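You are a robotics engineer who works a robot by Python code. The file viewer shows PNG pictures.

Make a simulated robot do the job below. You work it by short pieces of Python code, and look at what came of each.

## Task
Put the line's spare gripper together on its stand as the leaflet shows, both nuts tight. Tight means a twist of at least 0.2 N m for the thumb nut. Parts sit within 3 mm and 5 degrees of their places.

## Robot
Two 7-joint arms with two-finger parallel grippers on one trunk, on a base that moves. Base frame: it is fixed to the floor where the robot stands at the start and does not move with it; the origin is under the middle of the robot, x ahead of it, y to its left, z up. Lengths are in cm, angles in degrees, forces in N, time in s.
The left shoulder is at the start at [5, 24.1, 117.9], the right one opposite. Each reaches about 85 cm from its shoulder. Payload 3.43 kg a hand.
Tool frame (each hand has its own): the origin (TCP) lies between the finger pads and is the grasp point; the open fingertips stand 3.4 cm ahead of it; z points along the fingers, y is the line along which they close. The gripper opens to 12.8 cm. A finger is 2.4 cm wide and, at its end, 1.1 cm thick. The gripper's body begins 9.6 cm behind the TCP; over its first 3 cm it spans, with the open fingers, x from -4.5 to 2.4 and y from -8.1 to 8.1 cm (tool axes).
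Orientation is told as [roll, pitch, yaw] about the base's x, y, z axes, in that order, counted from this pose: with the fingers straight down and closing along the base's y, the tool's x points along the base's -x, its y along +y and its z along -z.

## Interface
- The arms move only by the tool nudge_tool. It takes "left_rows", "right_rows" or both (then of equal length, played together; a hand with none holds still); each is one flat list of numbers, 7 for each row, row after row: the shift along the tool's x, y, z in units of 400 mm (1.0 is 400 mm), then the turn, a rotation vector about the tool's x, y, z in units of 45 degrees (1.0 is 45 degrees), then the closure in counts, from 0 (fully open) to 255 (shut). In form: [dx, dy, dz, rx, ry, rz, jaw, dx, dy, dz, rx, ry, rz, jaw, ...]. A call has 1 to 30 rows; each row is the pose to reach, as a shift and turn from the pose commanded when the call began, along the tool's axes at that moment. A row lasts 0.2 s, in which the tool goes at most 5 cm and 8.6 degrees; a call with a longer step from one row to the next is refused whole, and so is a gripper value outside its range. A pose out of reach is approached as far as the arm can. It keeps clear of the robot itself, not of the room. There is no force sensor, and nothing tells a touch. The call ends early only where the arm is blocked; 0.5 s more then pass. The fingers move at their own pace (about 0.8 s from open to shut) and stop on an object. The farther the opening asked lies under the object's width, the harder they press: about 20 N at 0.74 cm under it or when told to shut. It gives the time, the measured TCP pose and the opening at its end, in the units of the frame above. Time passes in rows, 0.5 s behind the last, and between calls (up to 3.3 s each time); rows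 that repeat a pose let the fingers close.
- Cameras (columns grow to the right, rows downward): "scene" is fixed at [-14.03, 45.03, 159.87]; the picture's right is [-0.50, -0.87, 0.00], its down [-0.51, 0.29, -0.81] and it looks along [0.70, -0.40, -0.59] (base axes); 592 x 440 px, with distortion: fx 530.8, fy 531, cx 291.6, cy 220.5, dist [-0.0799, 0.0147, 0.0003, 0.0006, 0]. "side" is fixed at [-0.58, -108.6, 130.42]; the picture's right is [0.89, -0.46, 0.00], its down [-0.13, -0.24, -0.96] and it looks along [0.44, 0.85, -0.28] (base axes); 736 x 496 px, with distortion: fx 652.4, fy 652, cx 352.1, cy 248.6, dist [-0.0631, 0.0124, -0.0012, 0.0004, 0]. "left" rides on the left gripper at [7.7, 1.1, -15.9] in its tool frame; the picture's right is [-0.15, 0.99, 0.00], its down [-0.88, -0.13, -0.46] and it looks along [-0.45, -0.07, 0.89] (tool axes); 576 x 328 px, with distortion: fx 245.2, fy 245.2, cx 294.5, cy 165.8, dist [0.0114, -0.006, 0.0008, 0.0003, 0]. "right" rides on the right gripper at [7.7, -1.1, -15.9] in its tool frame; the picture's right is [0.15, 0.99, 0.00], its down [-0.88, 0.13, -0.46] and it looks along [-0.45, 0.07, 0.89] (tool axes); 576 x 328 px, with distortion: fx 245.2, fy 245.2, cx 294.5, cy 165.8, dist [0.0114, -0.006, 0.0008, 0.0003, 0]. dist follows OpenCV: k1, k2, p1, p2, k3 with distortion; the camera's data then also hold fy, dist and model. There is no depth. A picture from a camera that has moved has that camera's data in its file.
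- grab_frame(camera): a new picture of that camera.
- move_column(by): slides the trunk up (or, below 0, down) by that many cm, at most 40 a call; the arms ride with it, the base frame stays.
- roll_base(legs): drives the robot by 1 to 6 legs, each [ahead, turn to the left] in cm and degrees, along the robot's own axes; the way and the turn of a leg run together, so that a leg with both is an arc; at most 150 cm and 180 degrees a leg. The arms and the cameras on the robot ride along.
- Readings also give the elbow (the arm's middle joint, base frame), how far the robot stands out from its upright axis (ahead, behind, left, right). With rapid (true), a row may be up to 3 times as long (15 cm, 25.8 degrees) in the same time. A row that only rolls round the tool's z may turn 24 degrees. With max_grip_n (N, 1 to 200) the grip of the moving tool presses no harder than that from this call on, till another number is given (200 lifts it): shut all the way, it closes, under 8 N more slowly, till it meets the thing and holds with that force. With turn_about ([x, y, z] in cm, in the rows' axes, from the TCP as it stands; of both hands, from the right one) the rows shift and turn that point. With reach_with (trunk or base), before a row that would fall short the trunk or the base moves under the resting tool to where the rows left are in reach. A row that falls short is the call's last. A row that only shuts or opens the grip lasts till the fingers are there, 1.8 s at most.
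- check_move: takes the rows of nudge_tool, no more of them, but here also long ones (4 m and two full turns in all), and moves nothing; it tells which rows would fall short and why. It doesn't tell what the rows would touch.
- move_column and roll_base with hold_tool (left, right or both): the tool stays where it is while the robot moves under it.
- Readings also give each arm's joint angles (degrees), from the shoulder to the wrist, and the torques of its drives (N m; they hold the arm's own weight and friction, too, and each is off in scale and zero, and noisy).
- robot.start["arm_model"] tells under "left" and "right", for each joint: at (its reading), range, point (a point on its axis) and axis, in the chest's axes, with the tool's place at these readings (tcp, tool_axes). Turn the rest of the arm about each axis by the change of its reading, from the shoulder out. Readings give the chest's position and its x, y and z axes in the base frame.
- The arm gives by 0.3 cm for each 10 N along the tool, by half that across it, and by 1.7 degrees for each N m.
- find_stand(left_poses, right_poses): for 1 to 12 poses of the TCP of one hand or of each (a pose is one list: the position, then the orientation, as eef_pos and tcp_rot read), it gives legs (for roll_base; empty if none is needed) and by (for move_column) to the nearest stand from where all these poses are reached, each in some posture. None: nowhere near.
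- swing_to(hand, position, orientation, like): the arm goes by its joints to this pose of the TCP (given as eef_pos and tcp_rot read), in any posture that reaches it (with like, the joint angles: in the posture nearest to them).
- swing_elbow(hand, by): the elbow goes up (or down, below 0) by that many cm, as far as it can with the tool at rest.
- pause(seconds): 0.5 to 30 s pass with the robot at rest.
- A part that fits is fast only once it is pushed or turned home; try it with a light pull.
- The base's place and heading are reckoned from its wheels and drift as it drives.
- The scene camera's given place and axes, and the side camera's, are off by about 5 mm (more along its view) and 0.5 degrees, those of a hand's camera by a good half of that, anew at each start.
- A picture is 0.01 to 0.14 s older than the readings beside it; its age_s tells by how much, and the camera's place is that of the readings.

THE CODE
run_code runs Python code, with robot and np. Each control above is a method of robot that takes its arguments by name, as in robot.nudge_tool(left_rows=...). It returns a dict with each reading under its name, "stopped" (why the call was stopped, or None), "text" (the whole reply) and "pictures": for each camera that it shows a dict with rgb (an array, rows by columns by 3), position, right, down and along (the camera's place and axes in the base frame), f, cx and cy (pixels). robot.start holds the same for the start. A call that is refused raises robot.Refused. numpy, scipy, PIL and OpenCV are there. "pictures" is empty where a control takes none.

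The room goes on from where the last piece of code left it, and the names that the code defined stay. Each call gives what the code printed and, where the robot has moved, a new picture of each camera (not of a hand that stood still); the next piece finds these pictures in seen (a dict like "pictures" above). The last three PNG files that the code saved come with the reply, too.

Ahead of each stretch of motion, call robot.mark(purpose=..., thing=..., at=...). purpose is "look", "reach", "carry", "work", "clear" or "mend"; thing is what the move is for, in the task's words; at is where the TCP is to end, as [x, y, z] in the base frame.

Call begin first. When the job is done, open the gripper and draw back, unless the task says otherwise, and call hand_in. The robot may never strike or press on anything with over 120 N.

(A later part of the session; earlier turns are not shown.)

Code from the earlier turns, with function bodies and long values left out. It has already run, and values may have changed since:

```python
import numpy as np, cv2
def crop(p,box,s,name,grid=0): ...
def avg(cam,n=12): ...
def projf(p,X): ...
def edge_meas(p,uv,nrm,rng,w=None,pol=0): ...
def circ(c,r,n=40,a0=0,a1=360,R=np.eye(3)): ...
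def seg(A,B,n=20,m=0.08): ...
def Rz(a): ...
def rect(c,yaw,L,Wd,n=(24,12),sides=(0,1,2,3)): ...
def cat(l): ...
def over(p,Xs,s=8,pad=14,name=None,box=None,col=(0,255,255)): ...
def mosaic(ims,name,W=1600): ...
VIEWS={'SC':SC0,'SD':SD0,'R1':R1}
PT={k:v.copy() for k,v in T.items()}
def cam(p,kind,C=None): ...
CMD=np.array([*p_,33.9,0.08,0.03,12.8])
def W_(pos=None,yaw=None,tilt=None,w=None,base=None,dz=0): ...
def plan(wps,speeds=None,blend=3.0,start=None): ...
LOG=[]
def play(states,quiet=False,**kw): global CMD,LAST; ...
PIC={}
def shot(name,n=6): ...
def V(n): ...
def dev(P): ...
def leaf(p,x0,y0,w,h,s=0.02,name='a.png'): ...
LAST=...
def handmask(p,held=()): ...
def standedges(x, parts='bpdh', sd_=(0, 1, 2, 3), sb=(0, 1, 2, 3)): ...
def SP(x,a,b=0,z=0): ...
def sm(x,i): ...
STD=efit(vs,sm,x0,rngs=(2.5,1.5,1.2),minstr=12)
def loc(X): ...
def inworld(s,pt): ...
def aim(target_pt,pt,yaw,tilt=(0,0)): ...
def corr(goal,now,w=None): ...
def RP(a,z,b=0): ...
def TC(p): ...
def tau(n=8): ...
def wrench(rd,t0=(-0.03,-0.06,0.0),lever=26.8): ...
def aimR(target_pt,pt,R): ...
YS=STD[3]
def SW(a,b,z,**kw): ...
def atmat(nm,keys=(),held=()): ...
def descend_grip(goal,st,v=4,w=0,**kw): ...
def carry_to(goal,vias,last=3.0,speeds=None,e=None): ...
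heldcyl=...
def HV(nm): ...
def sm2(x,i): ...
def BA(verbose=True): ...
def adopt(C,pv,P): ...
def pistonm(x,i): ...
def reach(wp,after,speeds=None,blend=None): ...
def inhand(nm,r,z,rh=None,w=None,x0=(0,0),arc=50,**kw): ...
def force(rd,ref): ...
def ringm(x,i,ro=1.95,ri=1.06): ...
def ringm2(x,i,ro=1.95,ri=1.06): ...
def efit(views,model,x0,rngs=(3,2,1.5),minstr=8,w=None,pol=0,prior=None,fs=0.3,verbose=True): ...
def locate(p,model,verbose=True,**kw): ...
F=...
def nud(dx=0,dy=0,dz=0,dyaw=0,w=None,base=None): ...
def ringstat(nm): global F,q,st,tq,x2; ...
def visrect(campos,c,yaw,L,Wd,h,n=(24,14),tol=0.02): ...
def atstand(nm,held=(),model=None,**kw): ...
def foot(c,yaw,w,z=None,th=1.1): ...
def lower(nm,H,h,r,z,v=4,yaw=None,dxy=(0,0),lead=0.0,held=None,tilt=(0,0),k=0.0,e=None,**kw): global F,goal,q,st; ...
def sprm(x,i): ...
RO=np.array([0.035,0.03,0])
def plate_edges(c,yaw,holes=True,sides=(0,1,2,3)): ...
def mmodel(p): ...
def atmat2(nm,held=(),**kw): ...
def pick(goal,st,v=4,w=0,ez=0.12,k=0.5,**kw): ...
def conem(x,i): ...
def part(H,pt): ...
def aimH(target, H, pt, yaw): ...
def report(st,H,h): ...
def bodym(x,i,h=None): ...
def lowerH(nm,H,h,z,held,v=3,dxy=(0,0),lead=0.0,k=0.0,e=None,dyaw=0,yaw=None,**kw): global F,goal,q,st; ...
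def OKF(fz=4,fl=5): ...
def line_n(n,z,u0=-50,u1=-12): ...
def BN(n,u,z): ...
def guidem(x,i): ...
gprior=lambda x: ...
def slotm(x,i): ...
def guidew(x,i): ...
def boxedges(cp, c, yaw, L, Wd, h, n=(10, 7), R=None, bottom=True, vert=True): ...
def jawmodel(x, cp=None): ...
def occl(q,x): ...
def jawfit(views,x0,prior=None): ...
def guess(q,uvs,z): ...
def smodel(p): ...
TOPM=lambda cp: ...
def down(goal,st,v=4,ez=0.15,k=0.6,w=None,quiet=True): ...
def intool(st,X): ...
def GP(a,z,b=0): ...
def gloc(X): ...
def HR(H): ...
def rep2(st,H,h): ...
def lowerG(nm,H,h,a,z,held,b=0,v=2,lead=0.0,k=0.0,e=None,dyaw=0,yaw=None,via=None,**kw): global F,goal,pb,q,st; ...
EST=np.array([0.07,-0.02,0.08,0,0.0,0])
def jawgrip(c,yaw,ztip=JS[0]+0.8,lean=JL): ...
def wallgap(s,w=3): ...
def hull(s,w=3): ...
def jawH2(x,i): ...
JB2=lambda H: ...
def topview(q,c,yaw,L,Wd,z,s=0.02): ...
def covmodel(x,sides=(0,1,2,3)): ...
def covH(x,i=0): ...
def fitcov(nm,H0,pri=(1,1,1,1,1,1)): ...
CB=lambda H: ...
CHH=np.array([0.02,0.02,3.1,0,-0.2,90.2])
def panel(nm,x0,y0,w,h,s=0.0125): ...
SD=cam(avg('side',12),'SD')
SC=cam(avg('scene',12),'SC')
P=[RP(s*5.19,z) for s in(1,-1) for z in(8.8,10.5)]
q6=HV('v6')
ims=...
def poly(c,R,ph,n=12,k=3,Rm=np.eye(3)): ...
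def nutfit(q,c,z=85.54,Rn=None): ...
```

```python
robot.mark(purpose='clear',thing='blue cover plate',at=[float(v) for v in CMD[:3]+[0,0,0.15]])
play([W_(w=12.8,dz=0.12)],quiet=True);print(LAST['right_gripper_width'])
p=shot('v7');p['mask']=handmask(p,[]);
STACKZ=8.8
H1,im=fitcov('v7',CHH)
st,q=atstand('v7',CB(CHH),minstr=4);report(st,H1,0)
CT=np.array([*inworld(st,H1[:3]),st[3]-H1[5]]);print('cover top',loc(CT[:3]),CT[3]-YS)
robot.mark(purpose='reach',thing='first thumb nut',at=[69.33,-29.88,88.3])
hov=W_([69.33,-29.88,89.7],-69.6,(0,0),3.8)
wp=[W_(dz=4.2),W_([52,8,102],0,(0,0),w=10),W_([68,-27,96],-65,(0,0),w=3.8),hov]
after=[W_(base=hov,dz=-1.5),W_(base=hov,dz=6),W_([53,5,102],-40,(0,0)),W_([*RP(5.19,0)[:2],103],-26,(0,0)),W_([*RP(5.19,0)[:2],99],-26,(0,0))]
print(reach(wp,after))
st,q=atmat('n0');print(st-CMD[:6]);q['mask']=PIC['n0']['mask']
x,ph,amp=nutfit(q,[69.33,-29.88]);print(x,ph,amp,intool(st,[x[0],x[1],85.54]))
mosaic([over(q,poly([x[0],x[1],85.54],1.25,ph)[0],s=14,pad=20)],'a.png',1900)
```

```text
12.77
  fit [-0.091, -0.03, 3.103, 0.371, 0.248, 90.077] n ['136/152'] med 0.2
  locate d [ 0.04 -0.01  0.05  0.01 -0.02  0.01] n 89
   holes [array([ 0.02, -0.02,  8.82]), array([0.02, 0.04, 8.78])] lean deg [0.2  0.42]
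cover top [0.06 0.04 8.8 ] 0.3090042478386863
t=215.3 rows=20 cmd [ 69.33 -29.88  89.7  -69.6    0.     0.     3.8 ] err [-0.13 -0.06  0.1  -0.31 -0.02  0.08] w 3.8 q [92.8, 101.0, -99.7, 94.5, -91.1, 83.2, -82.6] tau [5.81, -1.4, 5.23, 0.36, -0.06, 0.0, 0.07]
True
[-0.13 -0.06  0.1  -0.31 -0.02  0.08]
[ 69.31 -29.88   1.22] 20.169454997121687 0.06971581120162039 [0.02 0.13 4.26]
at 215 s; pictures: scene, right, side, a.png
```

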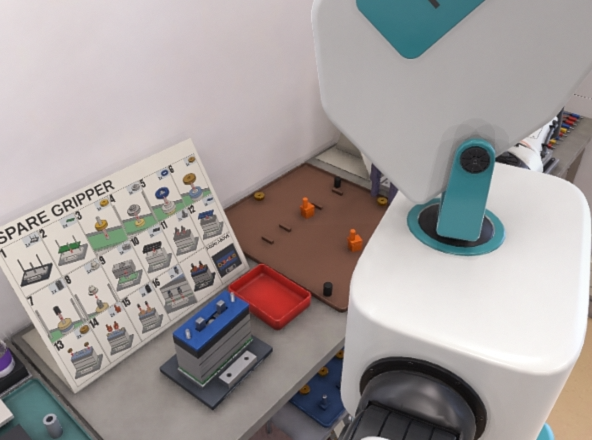

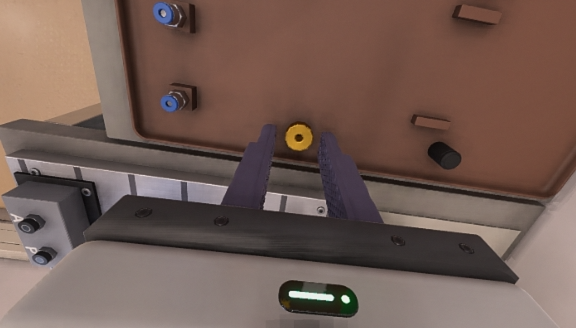

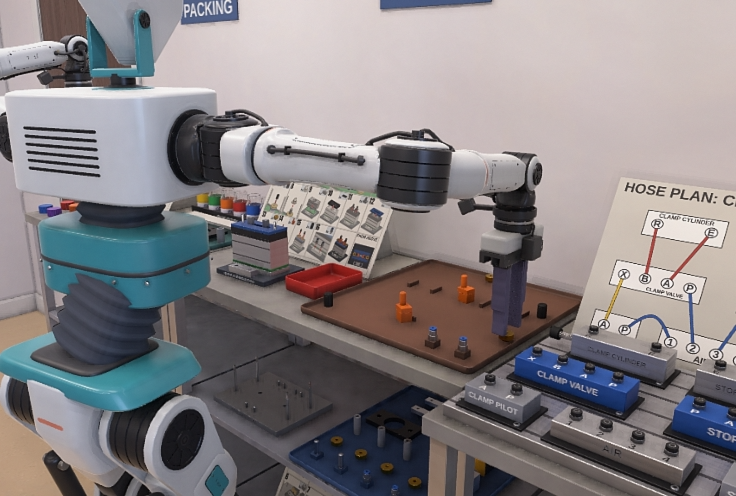

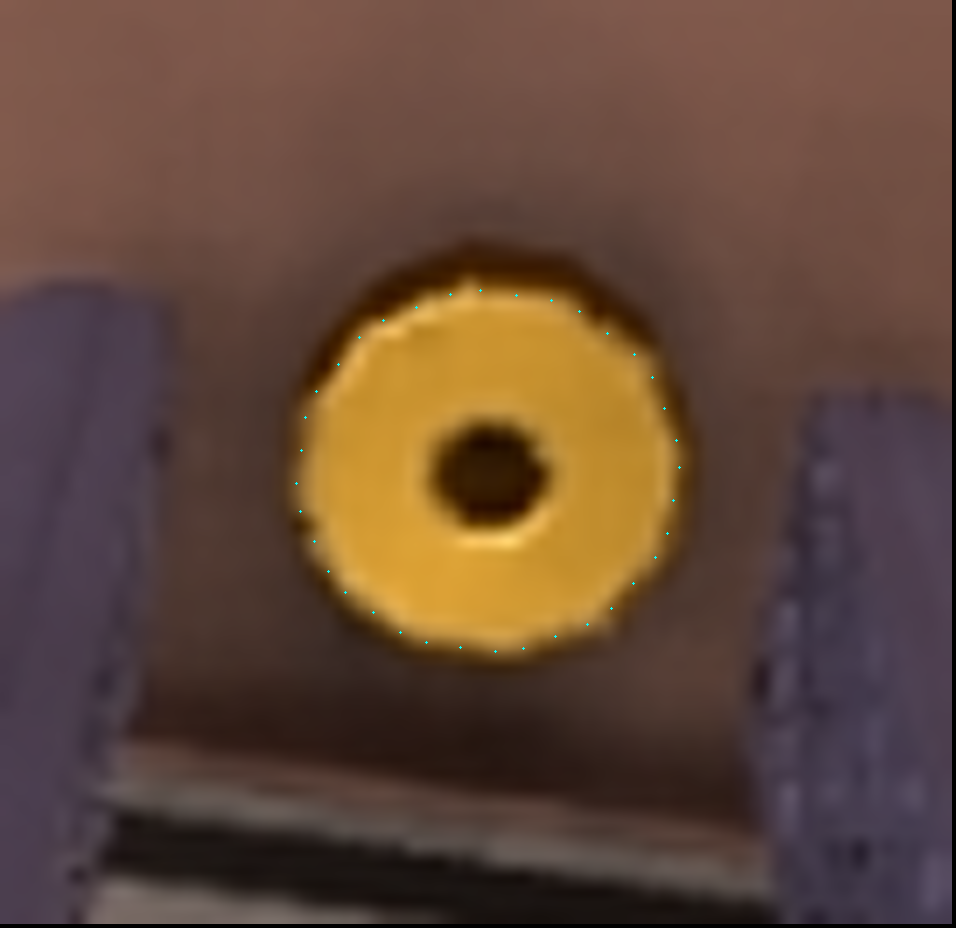

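```python
CT=np.array([*RP(0.02,8.8,0.01),YS+0.15]);TOPM=lambda cp:[rect(CT[:3],CT[3],12.39,5.59,(30,14))]
pick(np.array([x[0],x[1],88.25,-69.7,0,0]),st,v=3);print('w',LAST['right_gripper_width'])
st,q=atmat('n1');print(st-CMD[:6],intool(st,[x[0],x[1],85.54]))
def nutH(nm,z,x0=(0,0),freez=False):
    tq=TC(PIC[nm] if nm in PIC else shot(nm))
    def mod(x,i):
        c=[x[0],x[1],x[2] if freez else z];return cat([circ(c,1.225,14,-55,55),circ(c,1.225,14,125,235),circ(c,.36,20)])
    x=efit([tq],mod,list(x0)+([z] if freez else []),rngs=(3,1.5,1.2));nutH.im=over(tq,mod(x,0)[0],s=14,pad=12)
    return np.array([x[0],x[1],x[2] if freez else z])
NH=nutH('n1',intool(st,[x[0],x[1],85.54])[2]);print(NH)
mosaic([nutH.im],'a.png',1900)
```

```text
w 2.46
[-0.01 -0.03  0.14 -0.32 -0.2  -0.33] [ 0.03 -0.07  2.73]
  fit [-0.034, -0.036] n ['48/48'] med 0.21
[-0.03 -0.04  2.73]
at 217 s; pictures: scene, right, side, a.png
```

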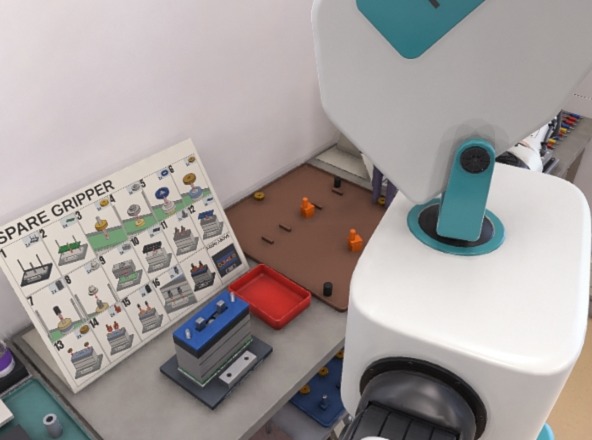

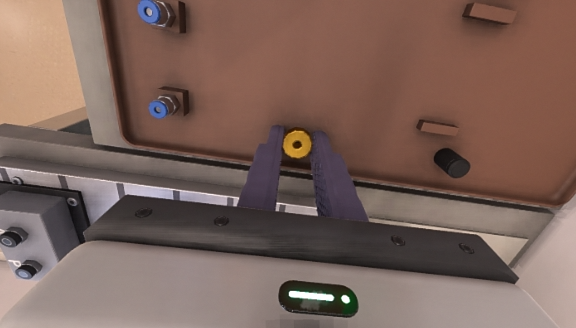

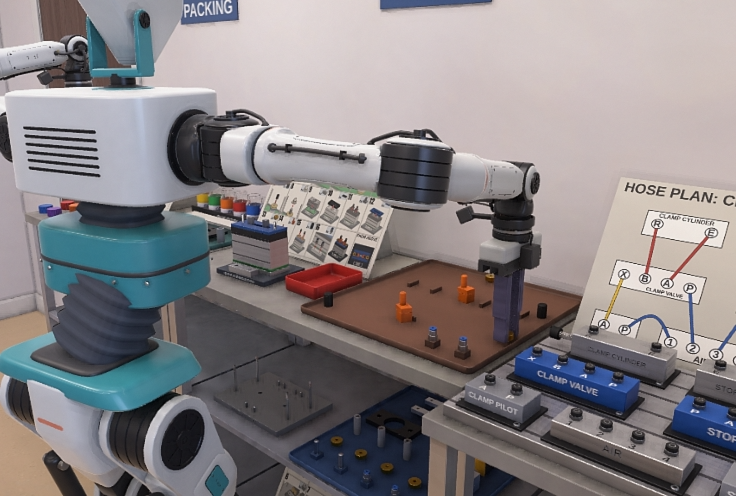

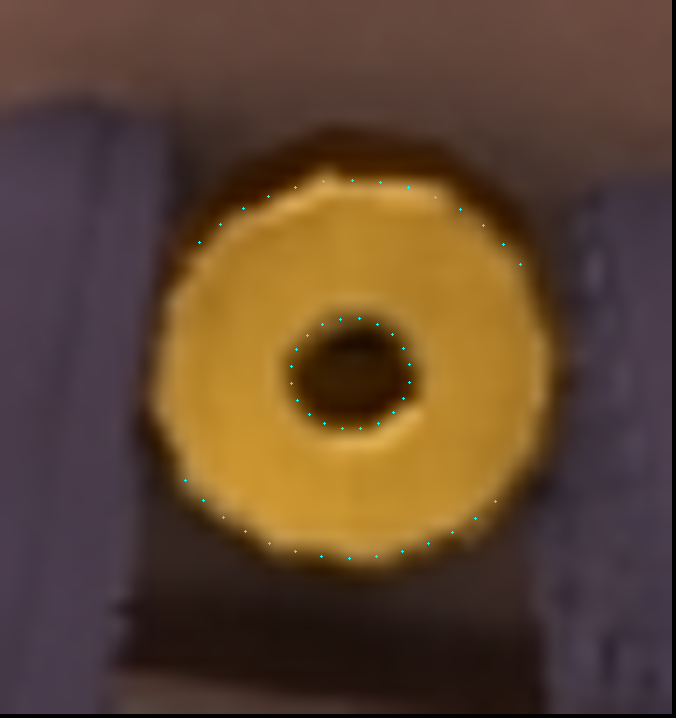

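```python
NHh=1.27;Y0=YS+40
def RODP(sg,z): return RP(sg*5.19,z)
goal=aim(RODP(1,11.3),NH+[0,0,NHh],Y0);print(goal)
robot.mark(purpose='carry',thing='first thumb nut',at=[float(v) for v in goal[:3]-[0,0,1.2]])
ok=carry_to(goal,[W_(dz=7),W_([55,3,102.5],-38)],last=2.0)
REF=LAST
st,q=atstand('n2',heldcyl(NH,1.3,NHh),minstr=4);print(st-CMD[:6])
NH=nutH('n2',NH[2],NH[:2]);print('nut bottom',loc(inworld(st,NH+[0,0,NHh]))-RO-[5.19,0,0])
mosaic([nutH.im,over(q,smodel(PIC['n2'])[0],s=5,pad=20)],'a.png',1900)
```

```text
[ 47.29  20.46 101.49 -27.41   0.     0.  ]
t=221.2 rows=18 cmd [ 47.22  20.48 101.41 -27.41   0.     0.     0.  ] err [-0.26 -0.02 -0.03 -0.22 -0.2   0.13] w 2.46 q [101.8, 24.6, -89.8, 105.0, -78.3, 92.2, -37.8] tau [19.52, -0.4, 5.0, -0.77, -0.09, -0.04, 0.08]
  locate d [ 0.11 -0.03  0.14  0.13 -0.01 -0.08] n 175
[-0.15 -0.03  0.1  -0.3  -0.07  0.12]
  fit [-0.054, -0.005] n ['47/48'] med 0.28
nut bottom [-0.08 -0.18 11.32]
at 221 s; pictures: scene, right, side, a.png
```

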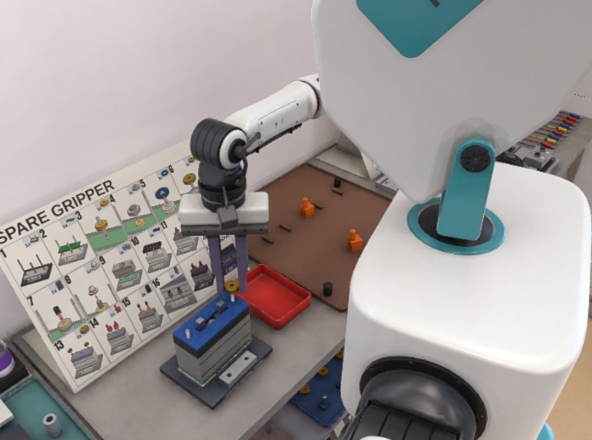

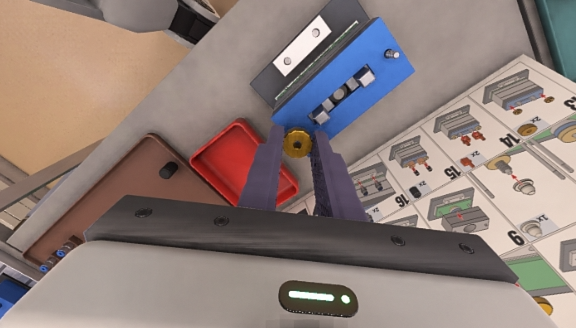

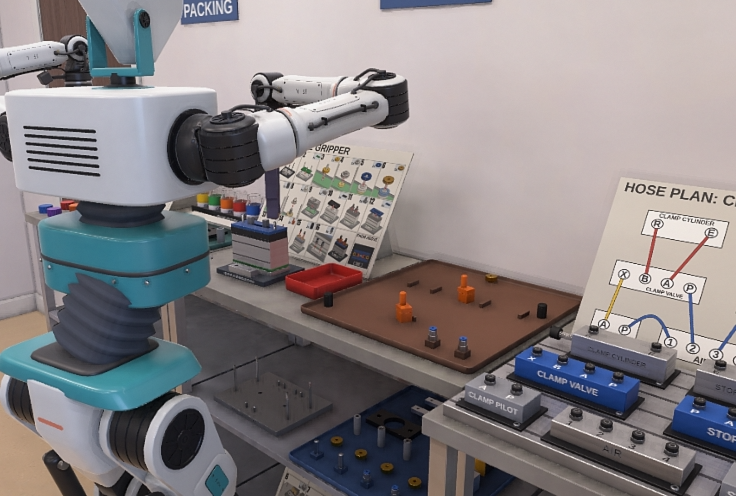

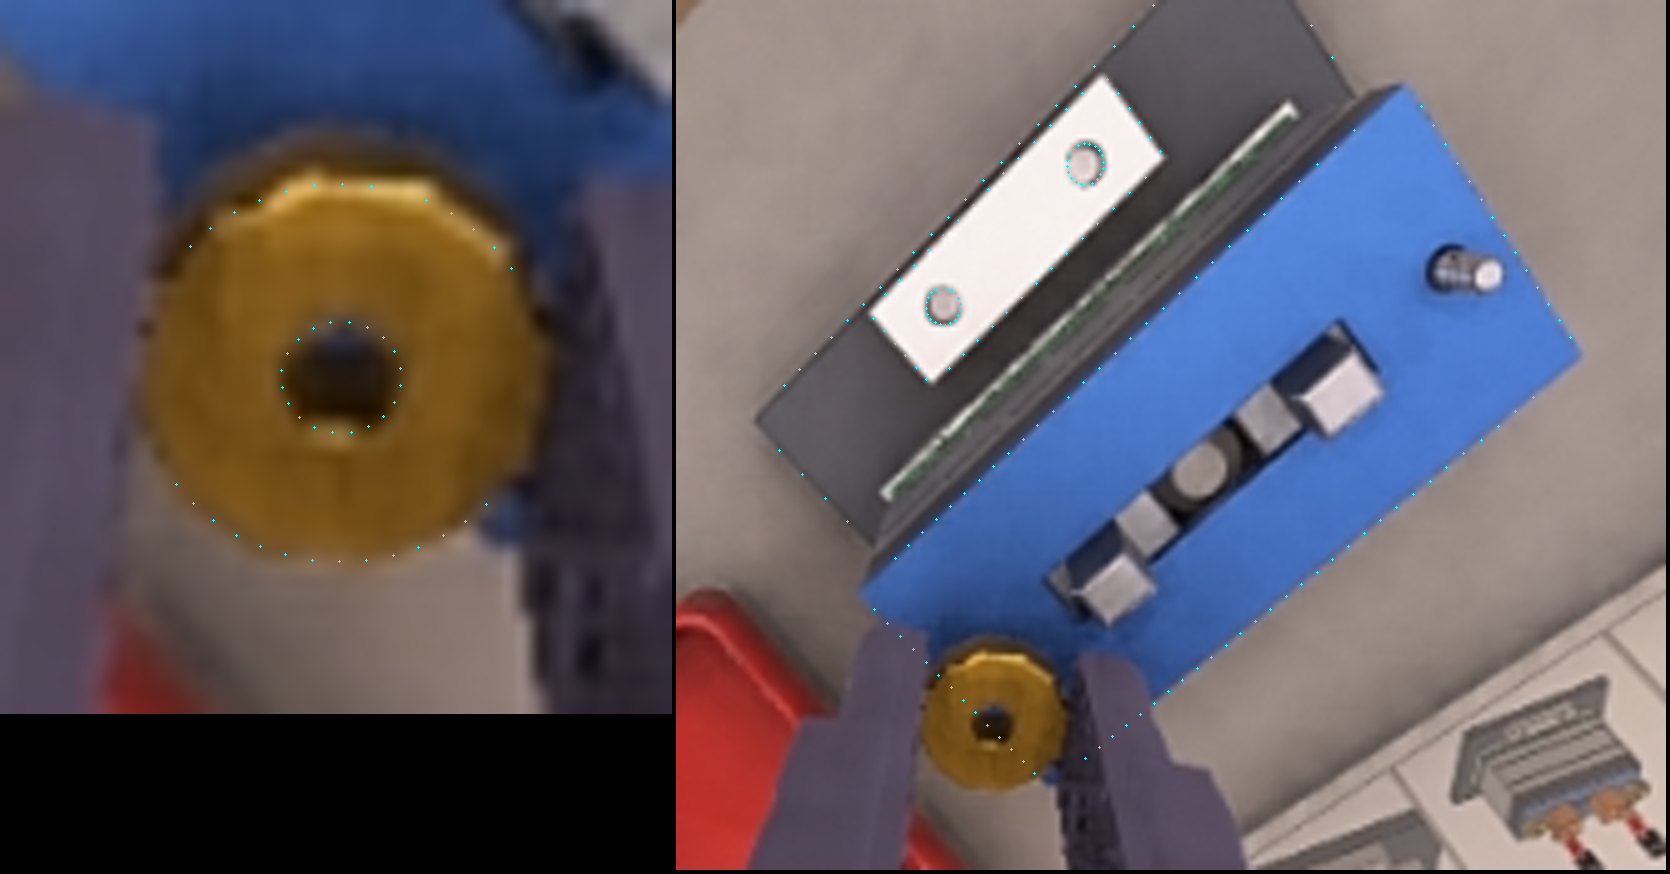

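```python
NH=np.array([-0.045,-0.01,2.73])
def nlow(nm,sg,z,yaw,v=2,k=0.7,via=None,H=None,dxy=(0,0)):
    global st,q,F
    H=NH if H is None else H
    ee=(1-k)*EST+k*(st-CMD[:6]);ee[3:]=0
    def mk(z):
        s=CMD.copy();s[:6]=aim(RP(sg*5.19+dxy[0],z,dxy[1]),H+[0,0,NHh],yaw)-ee;return s
    wps=[mk(zz) for zz in (via or [])]+[mk(z)]
    play(plan(wps,[v]*len(wps),blend=0.1),quiet=True);nmeas(nm,sg,H)
def nmeas(nm,sg,H=None):
    global st,q,F
    H=NH if H is None else H
    st,q=atstand(nm,heldcyl(H,1.3,NHh),verbose=False,minstr=4);F=force(LAST,REF)
    print(nm,'t',LAST['time'],'err',st-CMD[:6],'bottom',loc(inworld(st,H+[0,0,NHh]))-RO-[sg*5.19,0,0],'F',F,'Mz',LAST['right_joint torques'][6],'w',LAST['right_gripper_width'])
nlow('n3',1,10.68,Y0,k=0.5)
nutH('n3',NH[2],NH[:2]);mosaic([nutH.im],'a.png',1900)
```

```text
n3 t 222.3 err [-0.01 -0.05  0.19 -0.3  -0.02  0.05] bottom [ 0.03  0.01 10.78] F [0.31 0.02 0.34] Mz 0.08 w 2.46
  fit [-0.054, 0.002] n ['47/48'] med 0.3
at 222 s; pictures: scene, right, side, a.png
```

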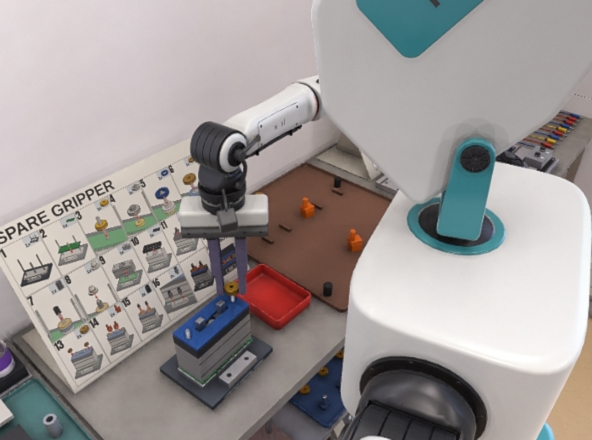

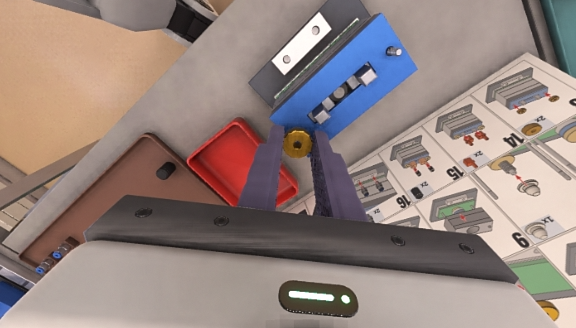

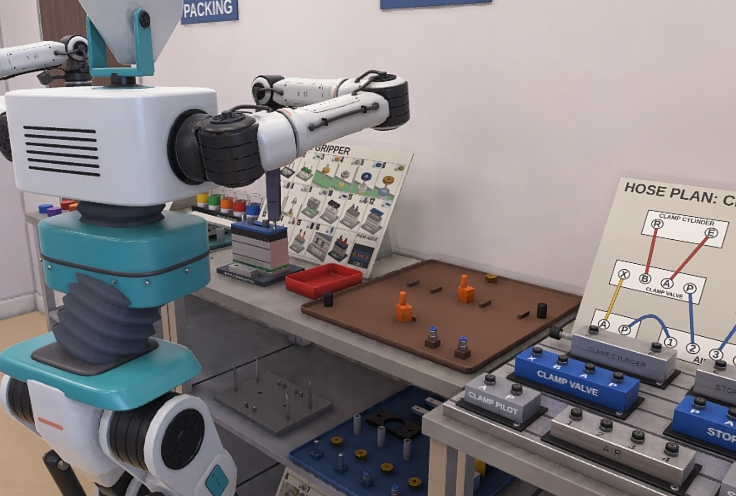

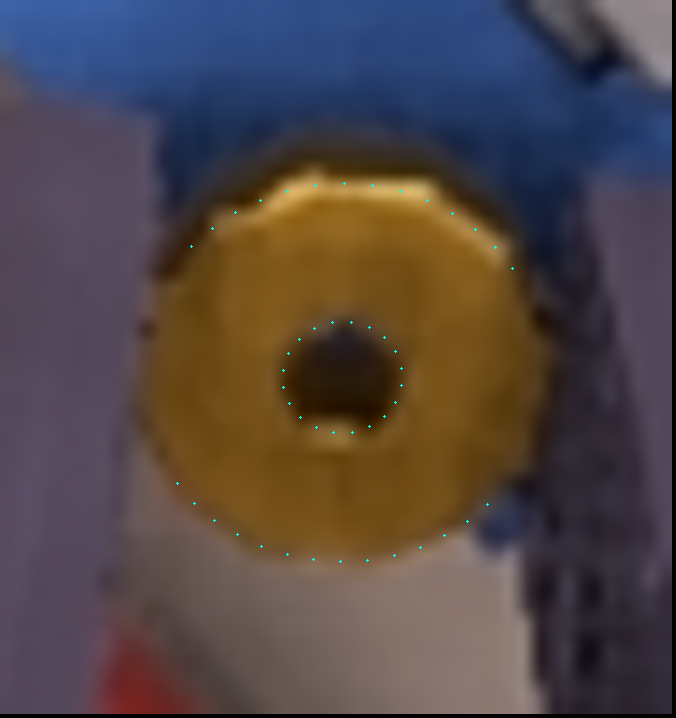

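```python
REF=LAST
nlow('n4',1,10.15,Y0,k=1.0,v=1.2)
H=nutH('n4',NH[2],NH[:2]);ims=[nutH.im]
if OKF(2.5,3) and abs(H[0]-NH[0])<0.05:
    nlow('n5',1,9.8,Y0,k=1.0,v=1.2);H=nutH('n5',NH[2],NH[:2]);ims.append(nutH.im)
mosaic(ims,'a.png',1900)
```

```text
n4 t 223.6 err [ 0.04 -0.08  0.12 -0.27 -0.04  0.13] bottom [ 0.05  0.02 10.08] F [-0.67 -0.23 -0.21] Mz 0.05 w 2.46
  fit [-0.061, 0.002] n ['46/48'] med 0.3
n5 t 224.6 err [ 0.06 -0.14  0.07 -0.28  0.01  0.12] bottom [ 0.06 -0.    9.75] F [-0.36 -0.05 -0.38] Mz 0.03 w 2.46
  fit [-0.061, -0.003] n ['47/48'] med 0.28
at 225 s; pictures: scene, right, side, a.png
```

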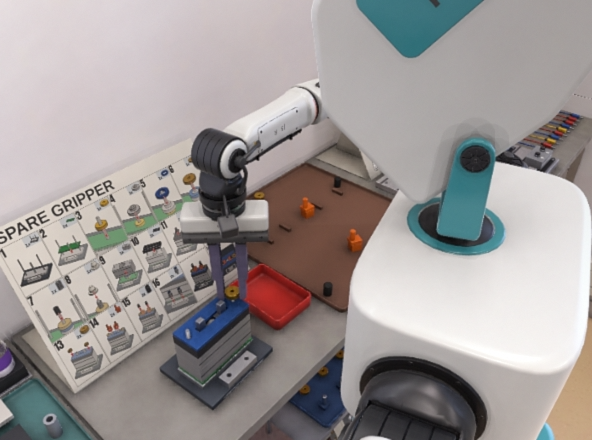

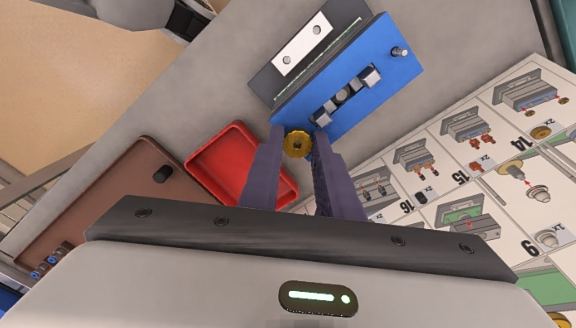

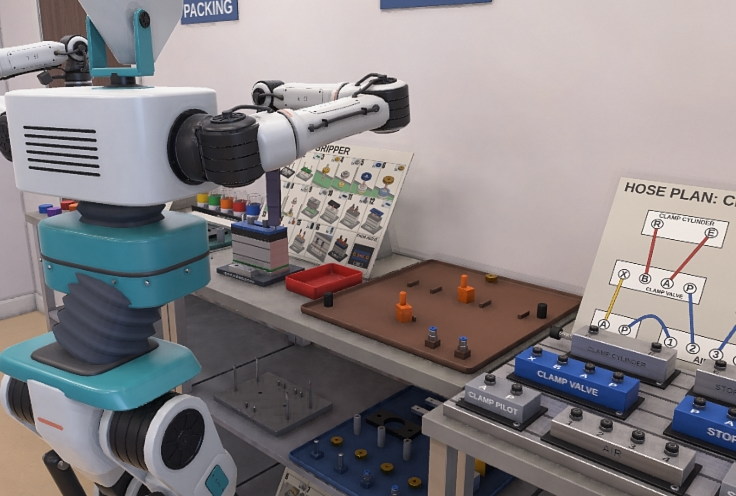

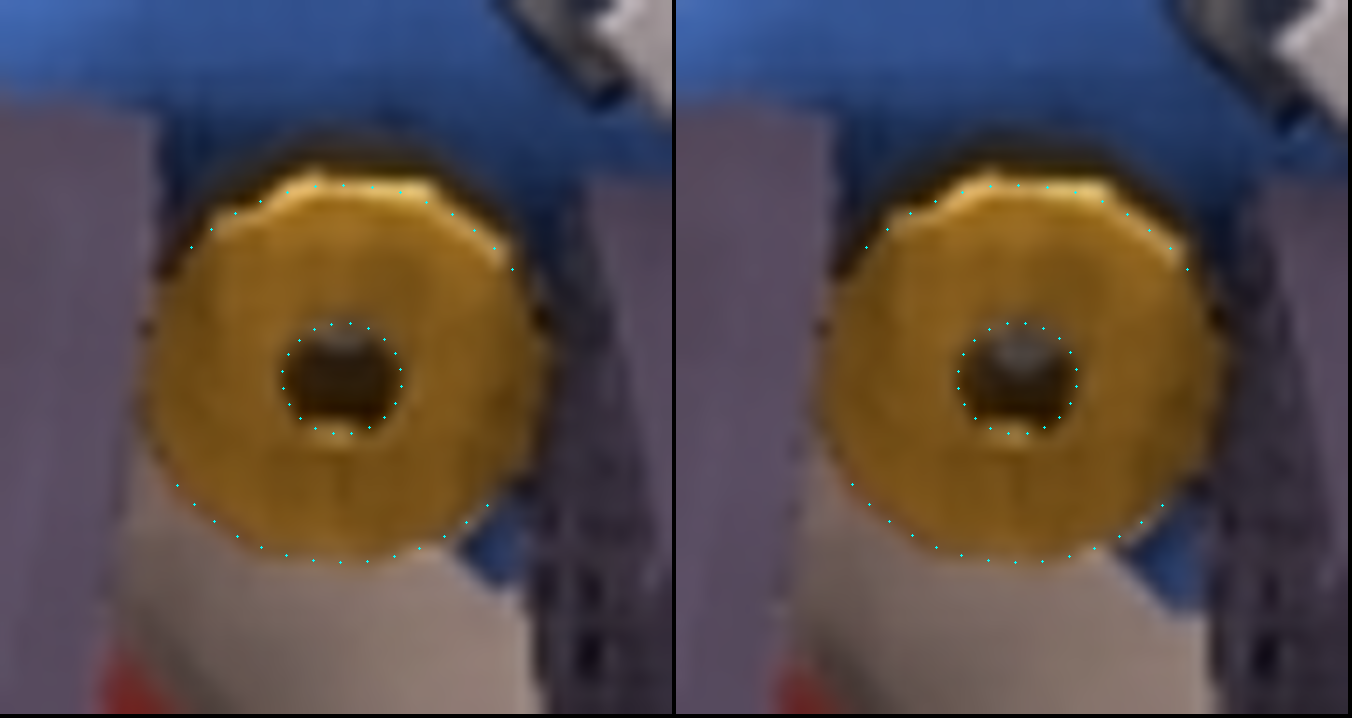

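```python
ims=[]
for nm,z in(('n6',9.3),('n7',8.95),('n8',8.68)):
    nlow(nm,1,z,Y0,k=0.9,v=1.2);H=nutH(nm,NH[2],NH[:2]);ims.append(nutH.im)
    if not(OKF(2.2,4) and abs(H[0]-NH[0])<0.06): break
mosaic(ims,'a.png',1900)
```

```text
n6 t 225.6 err [ 0.05 -0.13  0.19 -0.29 -0.07  0.1 ] bottom [ 0.   -0.02  9.42] F [ 1.44 -2.25  3.08] Mz -0.06 w 2.46
  fit [-0.038, 0.003] n ['48/48'] med 0.32
at 226 s; pictures: scene, right, side, a.png
```

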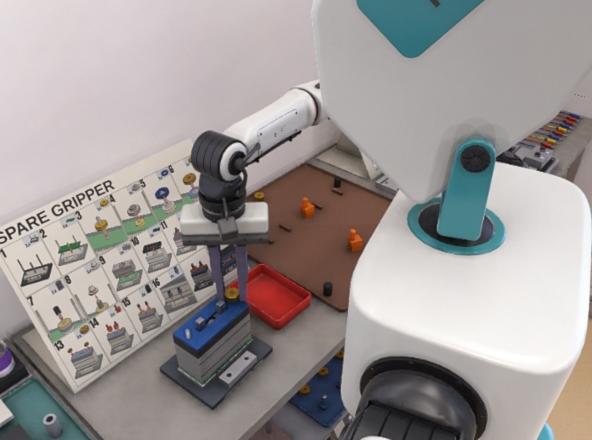

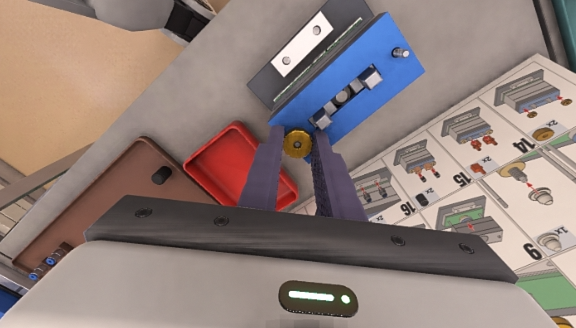

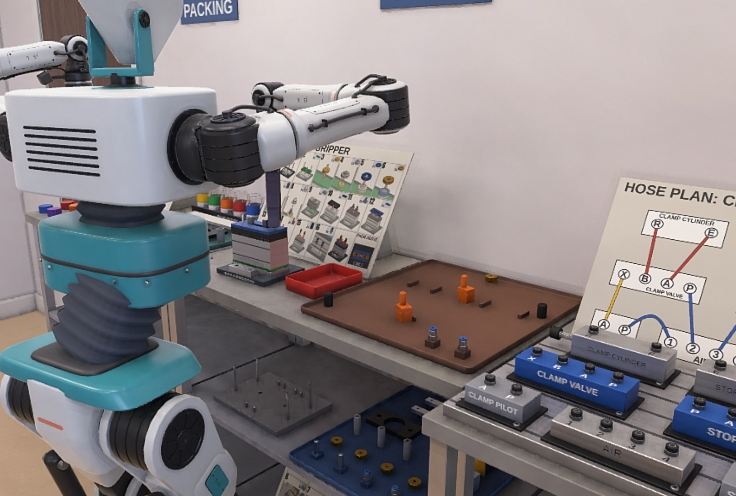

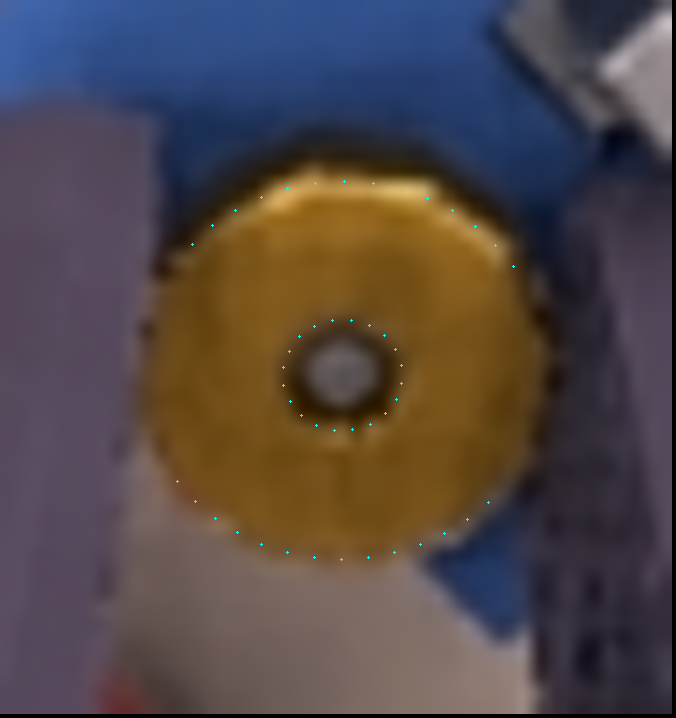

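```python
robot.mark(purpose='work',thing='first thumb nut',at=[float(v) for v in CMD[:3]])
def rollrows(y1,n=6,base=None,w=None):
    b=(CMD if base is None else base).copy();t=np.arange(1,n+1)/n;s=t*t*(3-2*t)*0.6+0.4*t
    S=np.tile(b,(n,1));S[:,3]=b[3]+(y1-b[3])*s
    if w is not None: S[:,6]=w
    return S
Y1=YS-40
play(rollrows(Y1),quiet=True);nmeas('n7',1);print(LAST['right_joint angles'],LAST['right_joint torques'])
H=nutH('n7',NH[2],NH[:2]);mosaic([nutH.im,over(q,smodel(PIC['n7'])[0],s=5,pad=20)],'a.png',1900)
```

```text
n7 t 227.2 err [ 0.13 -0.05  0.12 -0.39 -0.25  0.23] bottom [-0.05  0.01  9.35] F [ 3.8  -0.66  1.32] Mz 0.07 w 2.46
[103.5, 24.5, -95.3, 105.3, -78.0, 87.4, 41.7] [19.73, -0.35, 5.48, -0.92, -0.28, -1.16, 0.07]
  fit [-0.021, 0.009] n ['46/48'] med 0.31
at 227 s; pictures: scene, right, side, a.png
```

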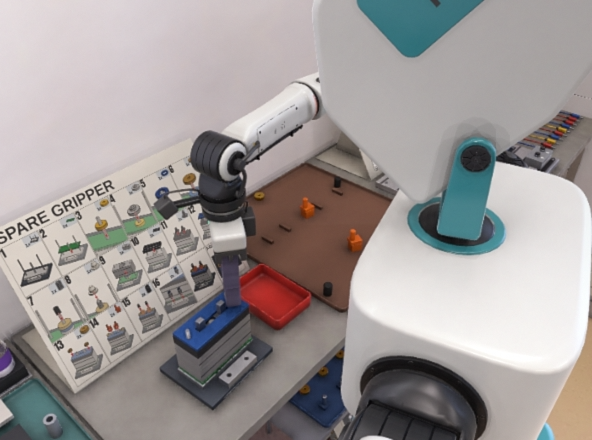

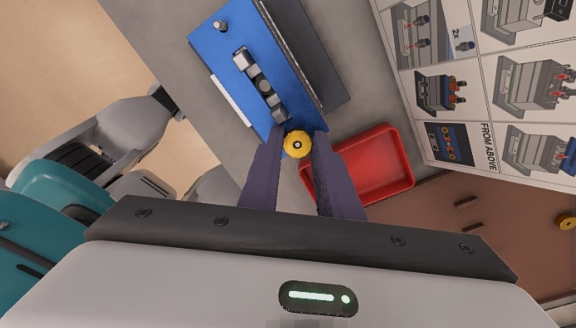

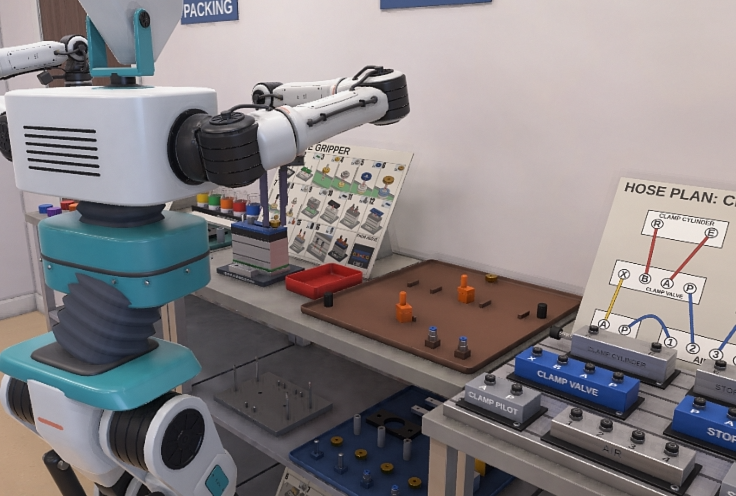

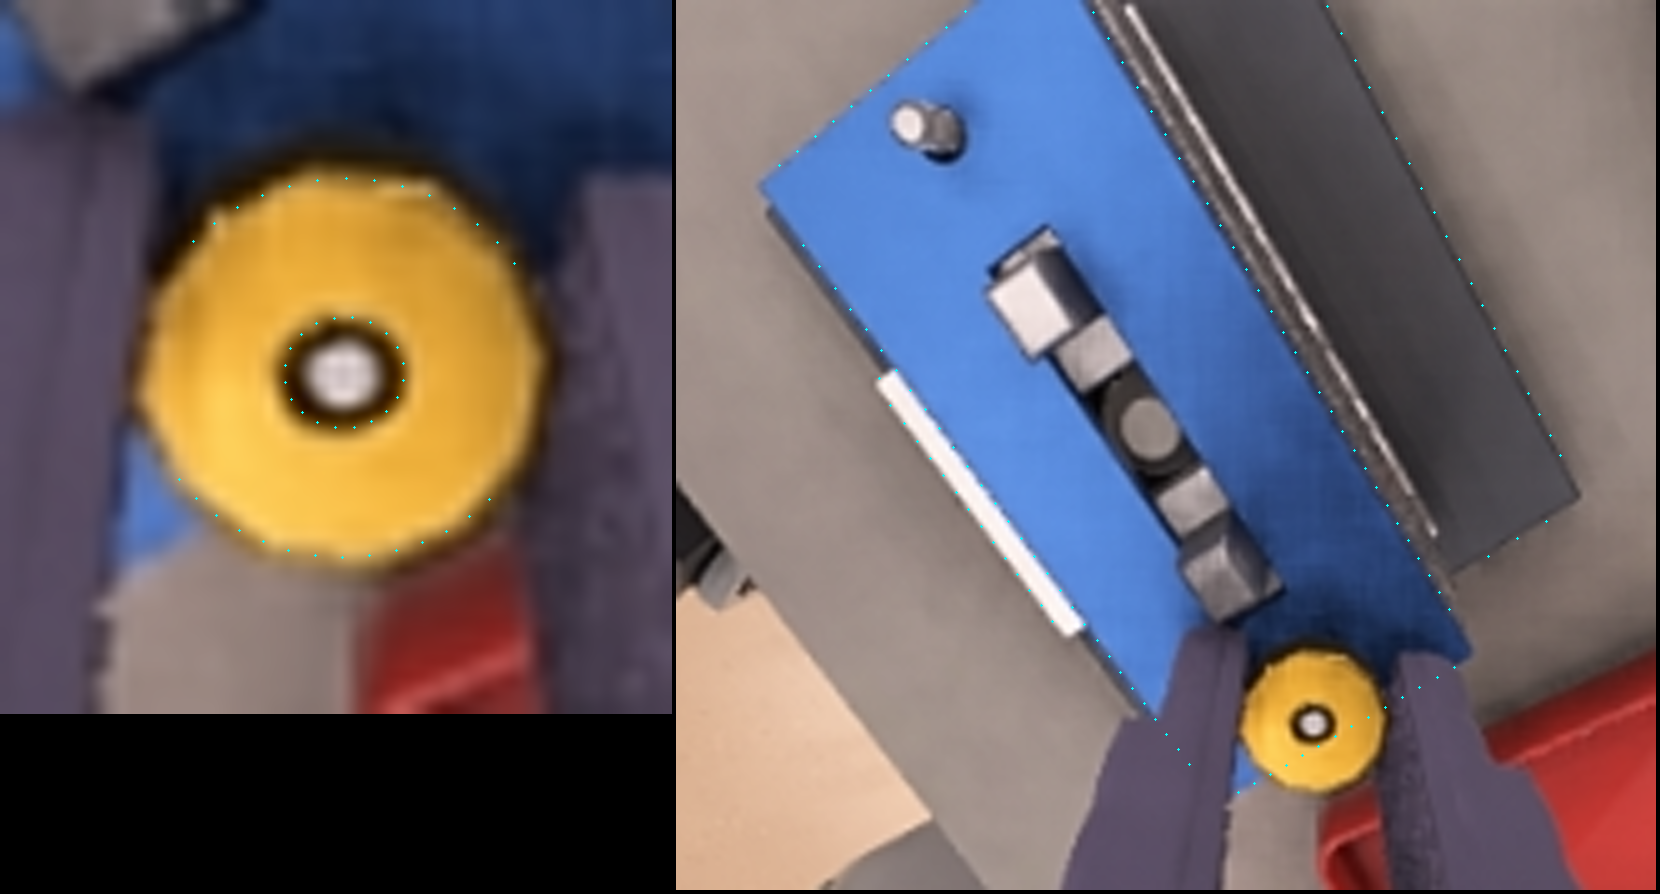

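```python
def nuth(nm,sg,z0=None):
    # nut top height from its offset to the rod's tip
    p=PIC[nm];p['mask']=None;qq=dict(q);qq['mask']=None
    T=RODP(sg,10.5);z0=nuth.z if z0 is None else z0
    xt=efit([qq],lambda x,i:circ([x[0],x[1],T[2]],x[2],20),[T[0],T[1],.22],rngs=(1.5,1.2),w=(0,0,1),verbose=False,prior=lambda x:(x[2]-.22)*10)
    Rm=Rz(st[3]+180)
    mod=lambda x,i:cat([circ([xt[0],xt[1],STD[2]+x[0]],x[1],16,-55,55,R=Rm),circ([xt[0],xt[1],STD[2]+x[0]],x[1],16,125,235,R=Rm)])
    x=efit([qq],mod,[z0,1.23],rngs=(2,1.2),w=(1,0.5,-1),verbose=False);nuth.z=x[0]
    nuth.im=over(qq,[mod(x,0)[0],circ([xt[0],xt[1],T[2]],xt[2],12)[0]],s=10,pad=8)
    print('   nut top',round(x[0],3),'r',round(x[1],3),'tip',loc([xt[0],xt[1],T[2]])[:2]-RO[:2]-[sg*5.19,0],round(xt[2],3));return x[0]
nuth('n7',1,10.6);ims=[nuth.im]
WO=3.4
def cycle(shift=None,y1=None,n=5):
    rows=[W_(w=WO)];b=rows[-1]
    if shift is not None: b=nud(*shift,base=b);rows.append(b)
    S=rollrows(Y0,n,base=b);rows+=list(S);b=W_(base=S[-1],w=0);rows.append(b)
    rows+=list(rollrows(Y1 if y1 is None else y1,n,base=b));play(np.array(rows),quiet=True)
cycle((0.04,-0.02,-0.62));nmeas('n8',1);nuth('n8',1);ims.append(nuth.im)
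cycle();nmeas('n9',1);nuth('n9',1);ims.append(nuth.im)
mosaic(ims,'a.png',1900)
```

```text
nut top 10.424 r 1.246 tip [-0.    0.01] 0.21
n8 t 231.5 err [ 0.13 -0.03  0.1  -0.31 -0.21  0.02] bottom [-0.02  0.01  8.71] F [ 2.72 -0.33 -1.67] Mz 0.08 w 2.49
   nut top 10.447 r 1.238 tip [-0.01  0.03] 0.206
n9 t 235.5 err [ 0.06  0.05 -0.09 -0.15 -0.21 -0.17] bottom [-0.12 -0.01  8.52] F [-0.71  0.43 -1.02] Mz 0.05 w 2.51
   nut top 10.394 r 1.241 tip [-0.06 -0.03] 0.203
at 235 s; pictures: scene, right, side, a.png
```

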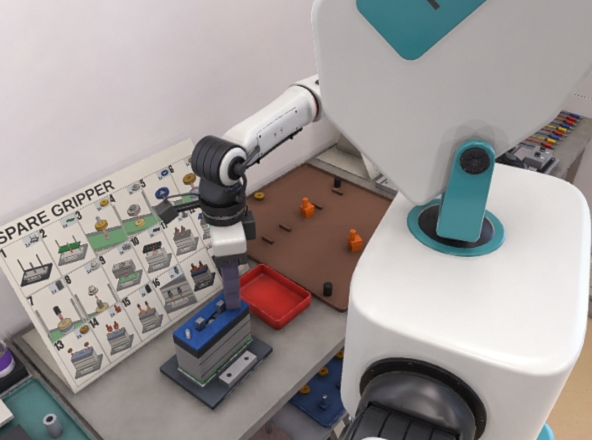

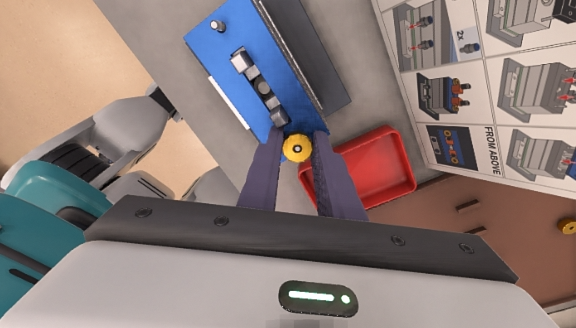

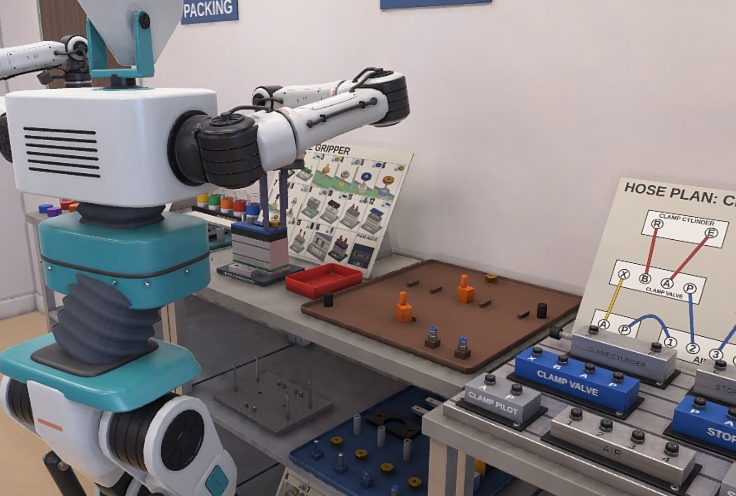

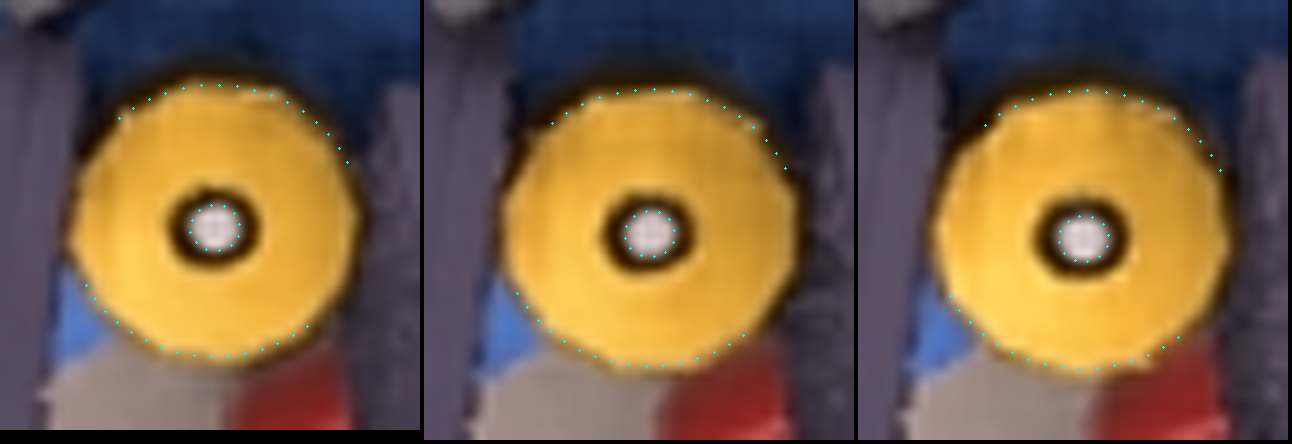

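```python
for c,m,r in LOG[-5:]: print(r['time'],m-c[:6],r['right_eef_pos'],r['right_joint torques'])
ims=[]
for nm in('n10','n11','n12'):
    cycle();nmeas(nm,1);nuth(nm,1);ims.append(nuth.im);print('    meas',LOG[-1][1]-CMD[:6])
    if abs(LAST['right_joint torques'][6])>0.22: break
mosaic(ims,'a.png',1900)
```

```text
224.6 [ 0.1  -0.06  0.11 -0.22 -0.1   0.11] [47.26, 20.58, 99.82] [19.1, 0.66, 5.12, -0.56, -0.11, -0.03, 0.03]
225.6 [ 0.09 -0.08  0.16 -0.2  -0.19  0.06] [47.33, 20.59, 99.54] [17.93, -0.43, 4.61, -1.31, -0.71, -0.48, -0.06]
227.2 [ 0.1  -0.04  0.08 -0.32 -0.12  0.02] [47.34, 20.6, 99.51] [19.73, -0.35, 5.48, -0.92, -0.28, -1.16, 0.07]
231.5 [ 0.16  0.01  0.11 -0.19 -0.09 -0.22] [47.32, 20.64, 98.82] [21.12, -0.33, 6.02, -0.97, -0.19, -0.87, 0.08]
235.5 [-0.08  0.09 -0.16 -0.21 -0.14 -0.13] [47.23, 20.73, 98.75] [19.64, -0.17, 5.02, -0.99, 0.07, 0.06, 0.05]
n10 t 239.5 err [ 0.12 -0.02  0.13 -0.47 -0.32  0.12] bottom [-0.03  0.    8.74] F [2.56 1.45 2.78] Mz 0.09 w 2.41
   nut top 10.41 r 1.241 tip [0.   0.01] 0.208
    meas [ 0.14  0.1   0.13 -0.48 -0.18 -0.2 ]
n11 t 243.5 err [ 0.18  0.05  0.09 -0.34 -0.13  0.25] bottom [-0.09  0.07  8.7 ] F [-0.17  0.54 -0.54] Mz 0.07 w 2.48
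   nut top 10.38 r 1.237 tip [0.01 0.03] 0.209
    meas [ 0.1   0.06  0.01 -0.31  0.01 -0.02]
n12 t 247.5 err [ 0.08 -0.04 -0.04 -0.3  -0.03 -0.04] bottom [-0.05 -0.03  8.56] F [-0.49  0.01 -3.48] Mz -0.06 w 2.55
   nut top 10.35 r 1.225 tip [-0.05 -0.01] 0.202
    meas [ 0.02 -0.04 -0.04 -0.24  0.06 -0.11]
at 247 s; pictures: scene, side, a.png
```

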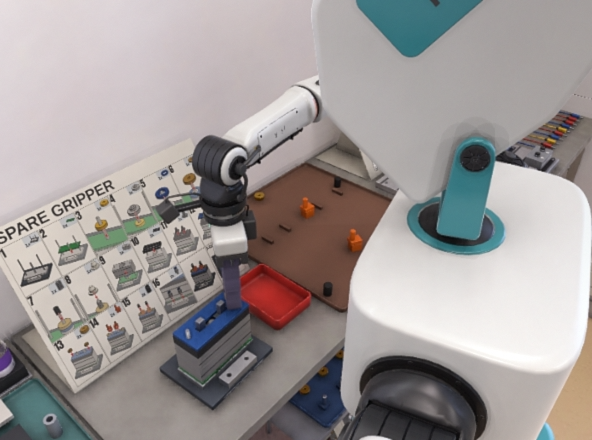

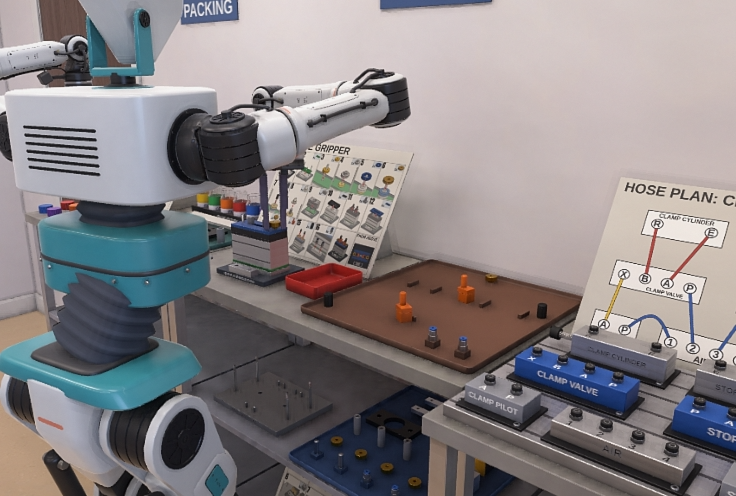

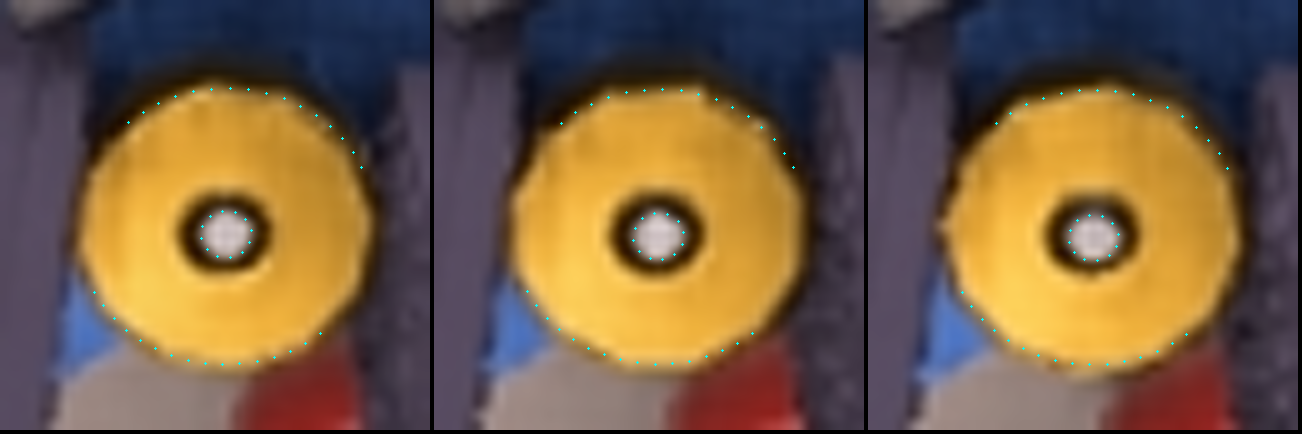

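```python
SD=cam(avg('side',16),'SD');SC=cam(avg('scene',16),'SC')
P=[circ(RODP(1,z),1.25,16)[0] for z in(8.8,10.35)]
mosaic([over(SD,P,s=26,pad=9),over(SC,P,s=22,pad=9)],'a.png',1900)
ims=[over(V(n) if n in VIEWS else HV(n),[circ([69.31,-29.88,z],1.25,24)[0] for z in(84.27,85.54)],s=16,pad=6) for n in('v1','v0','R1')];mosaic(ims,'b.png',1900)
```

```text
at 247 s; pictures: a.png, b.png
```

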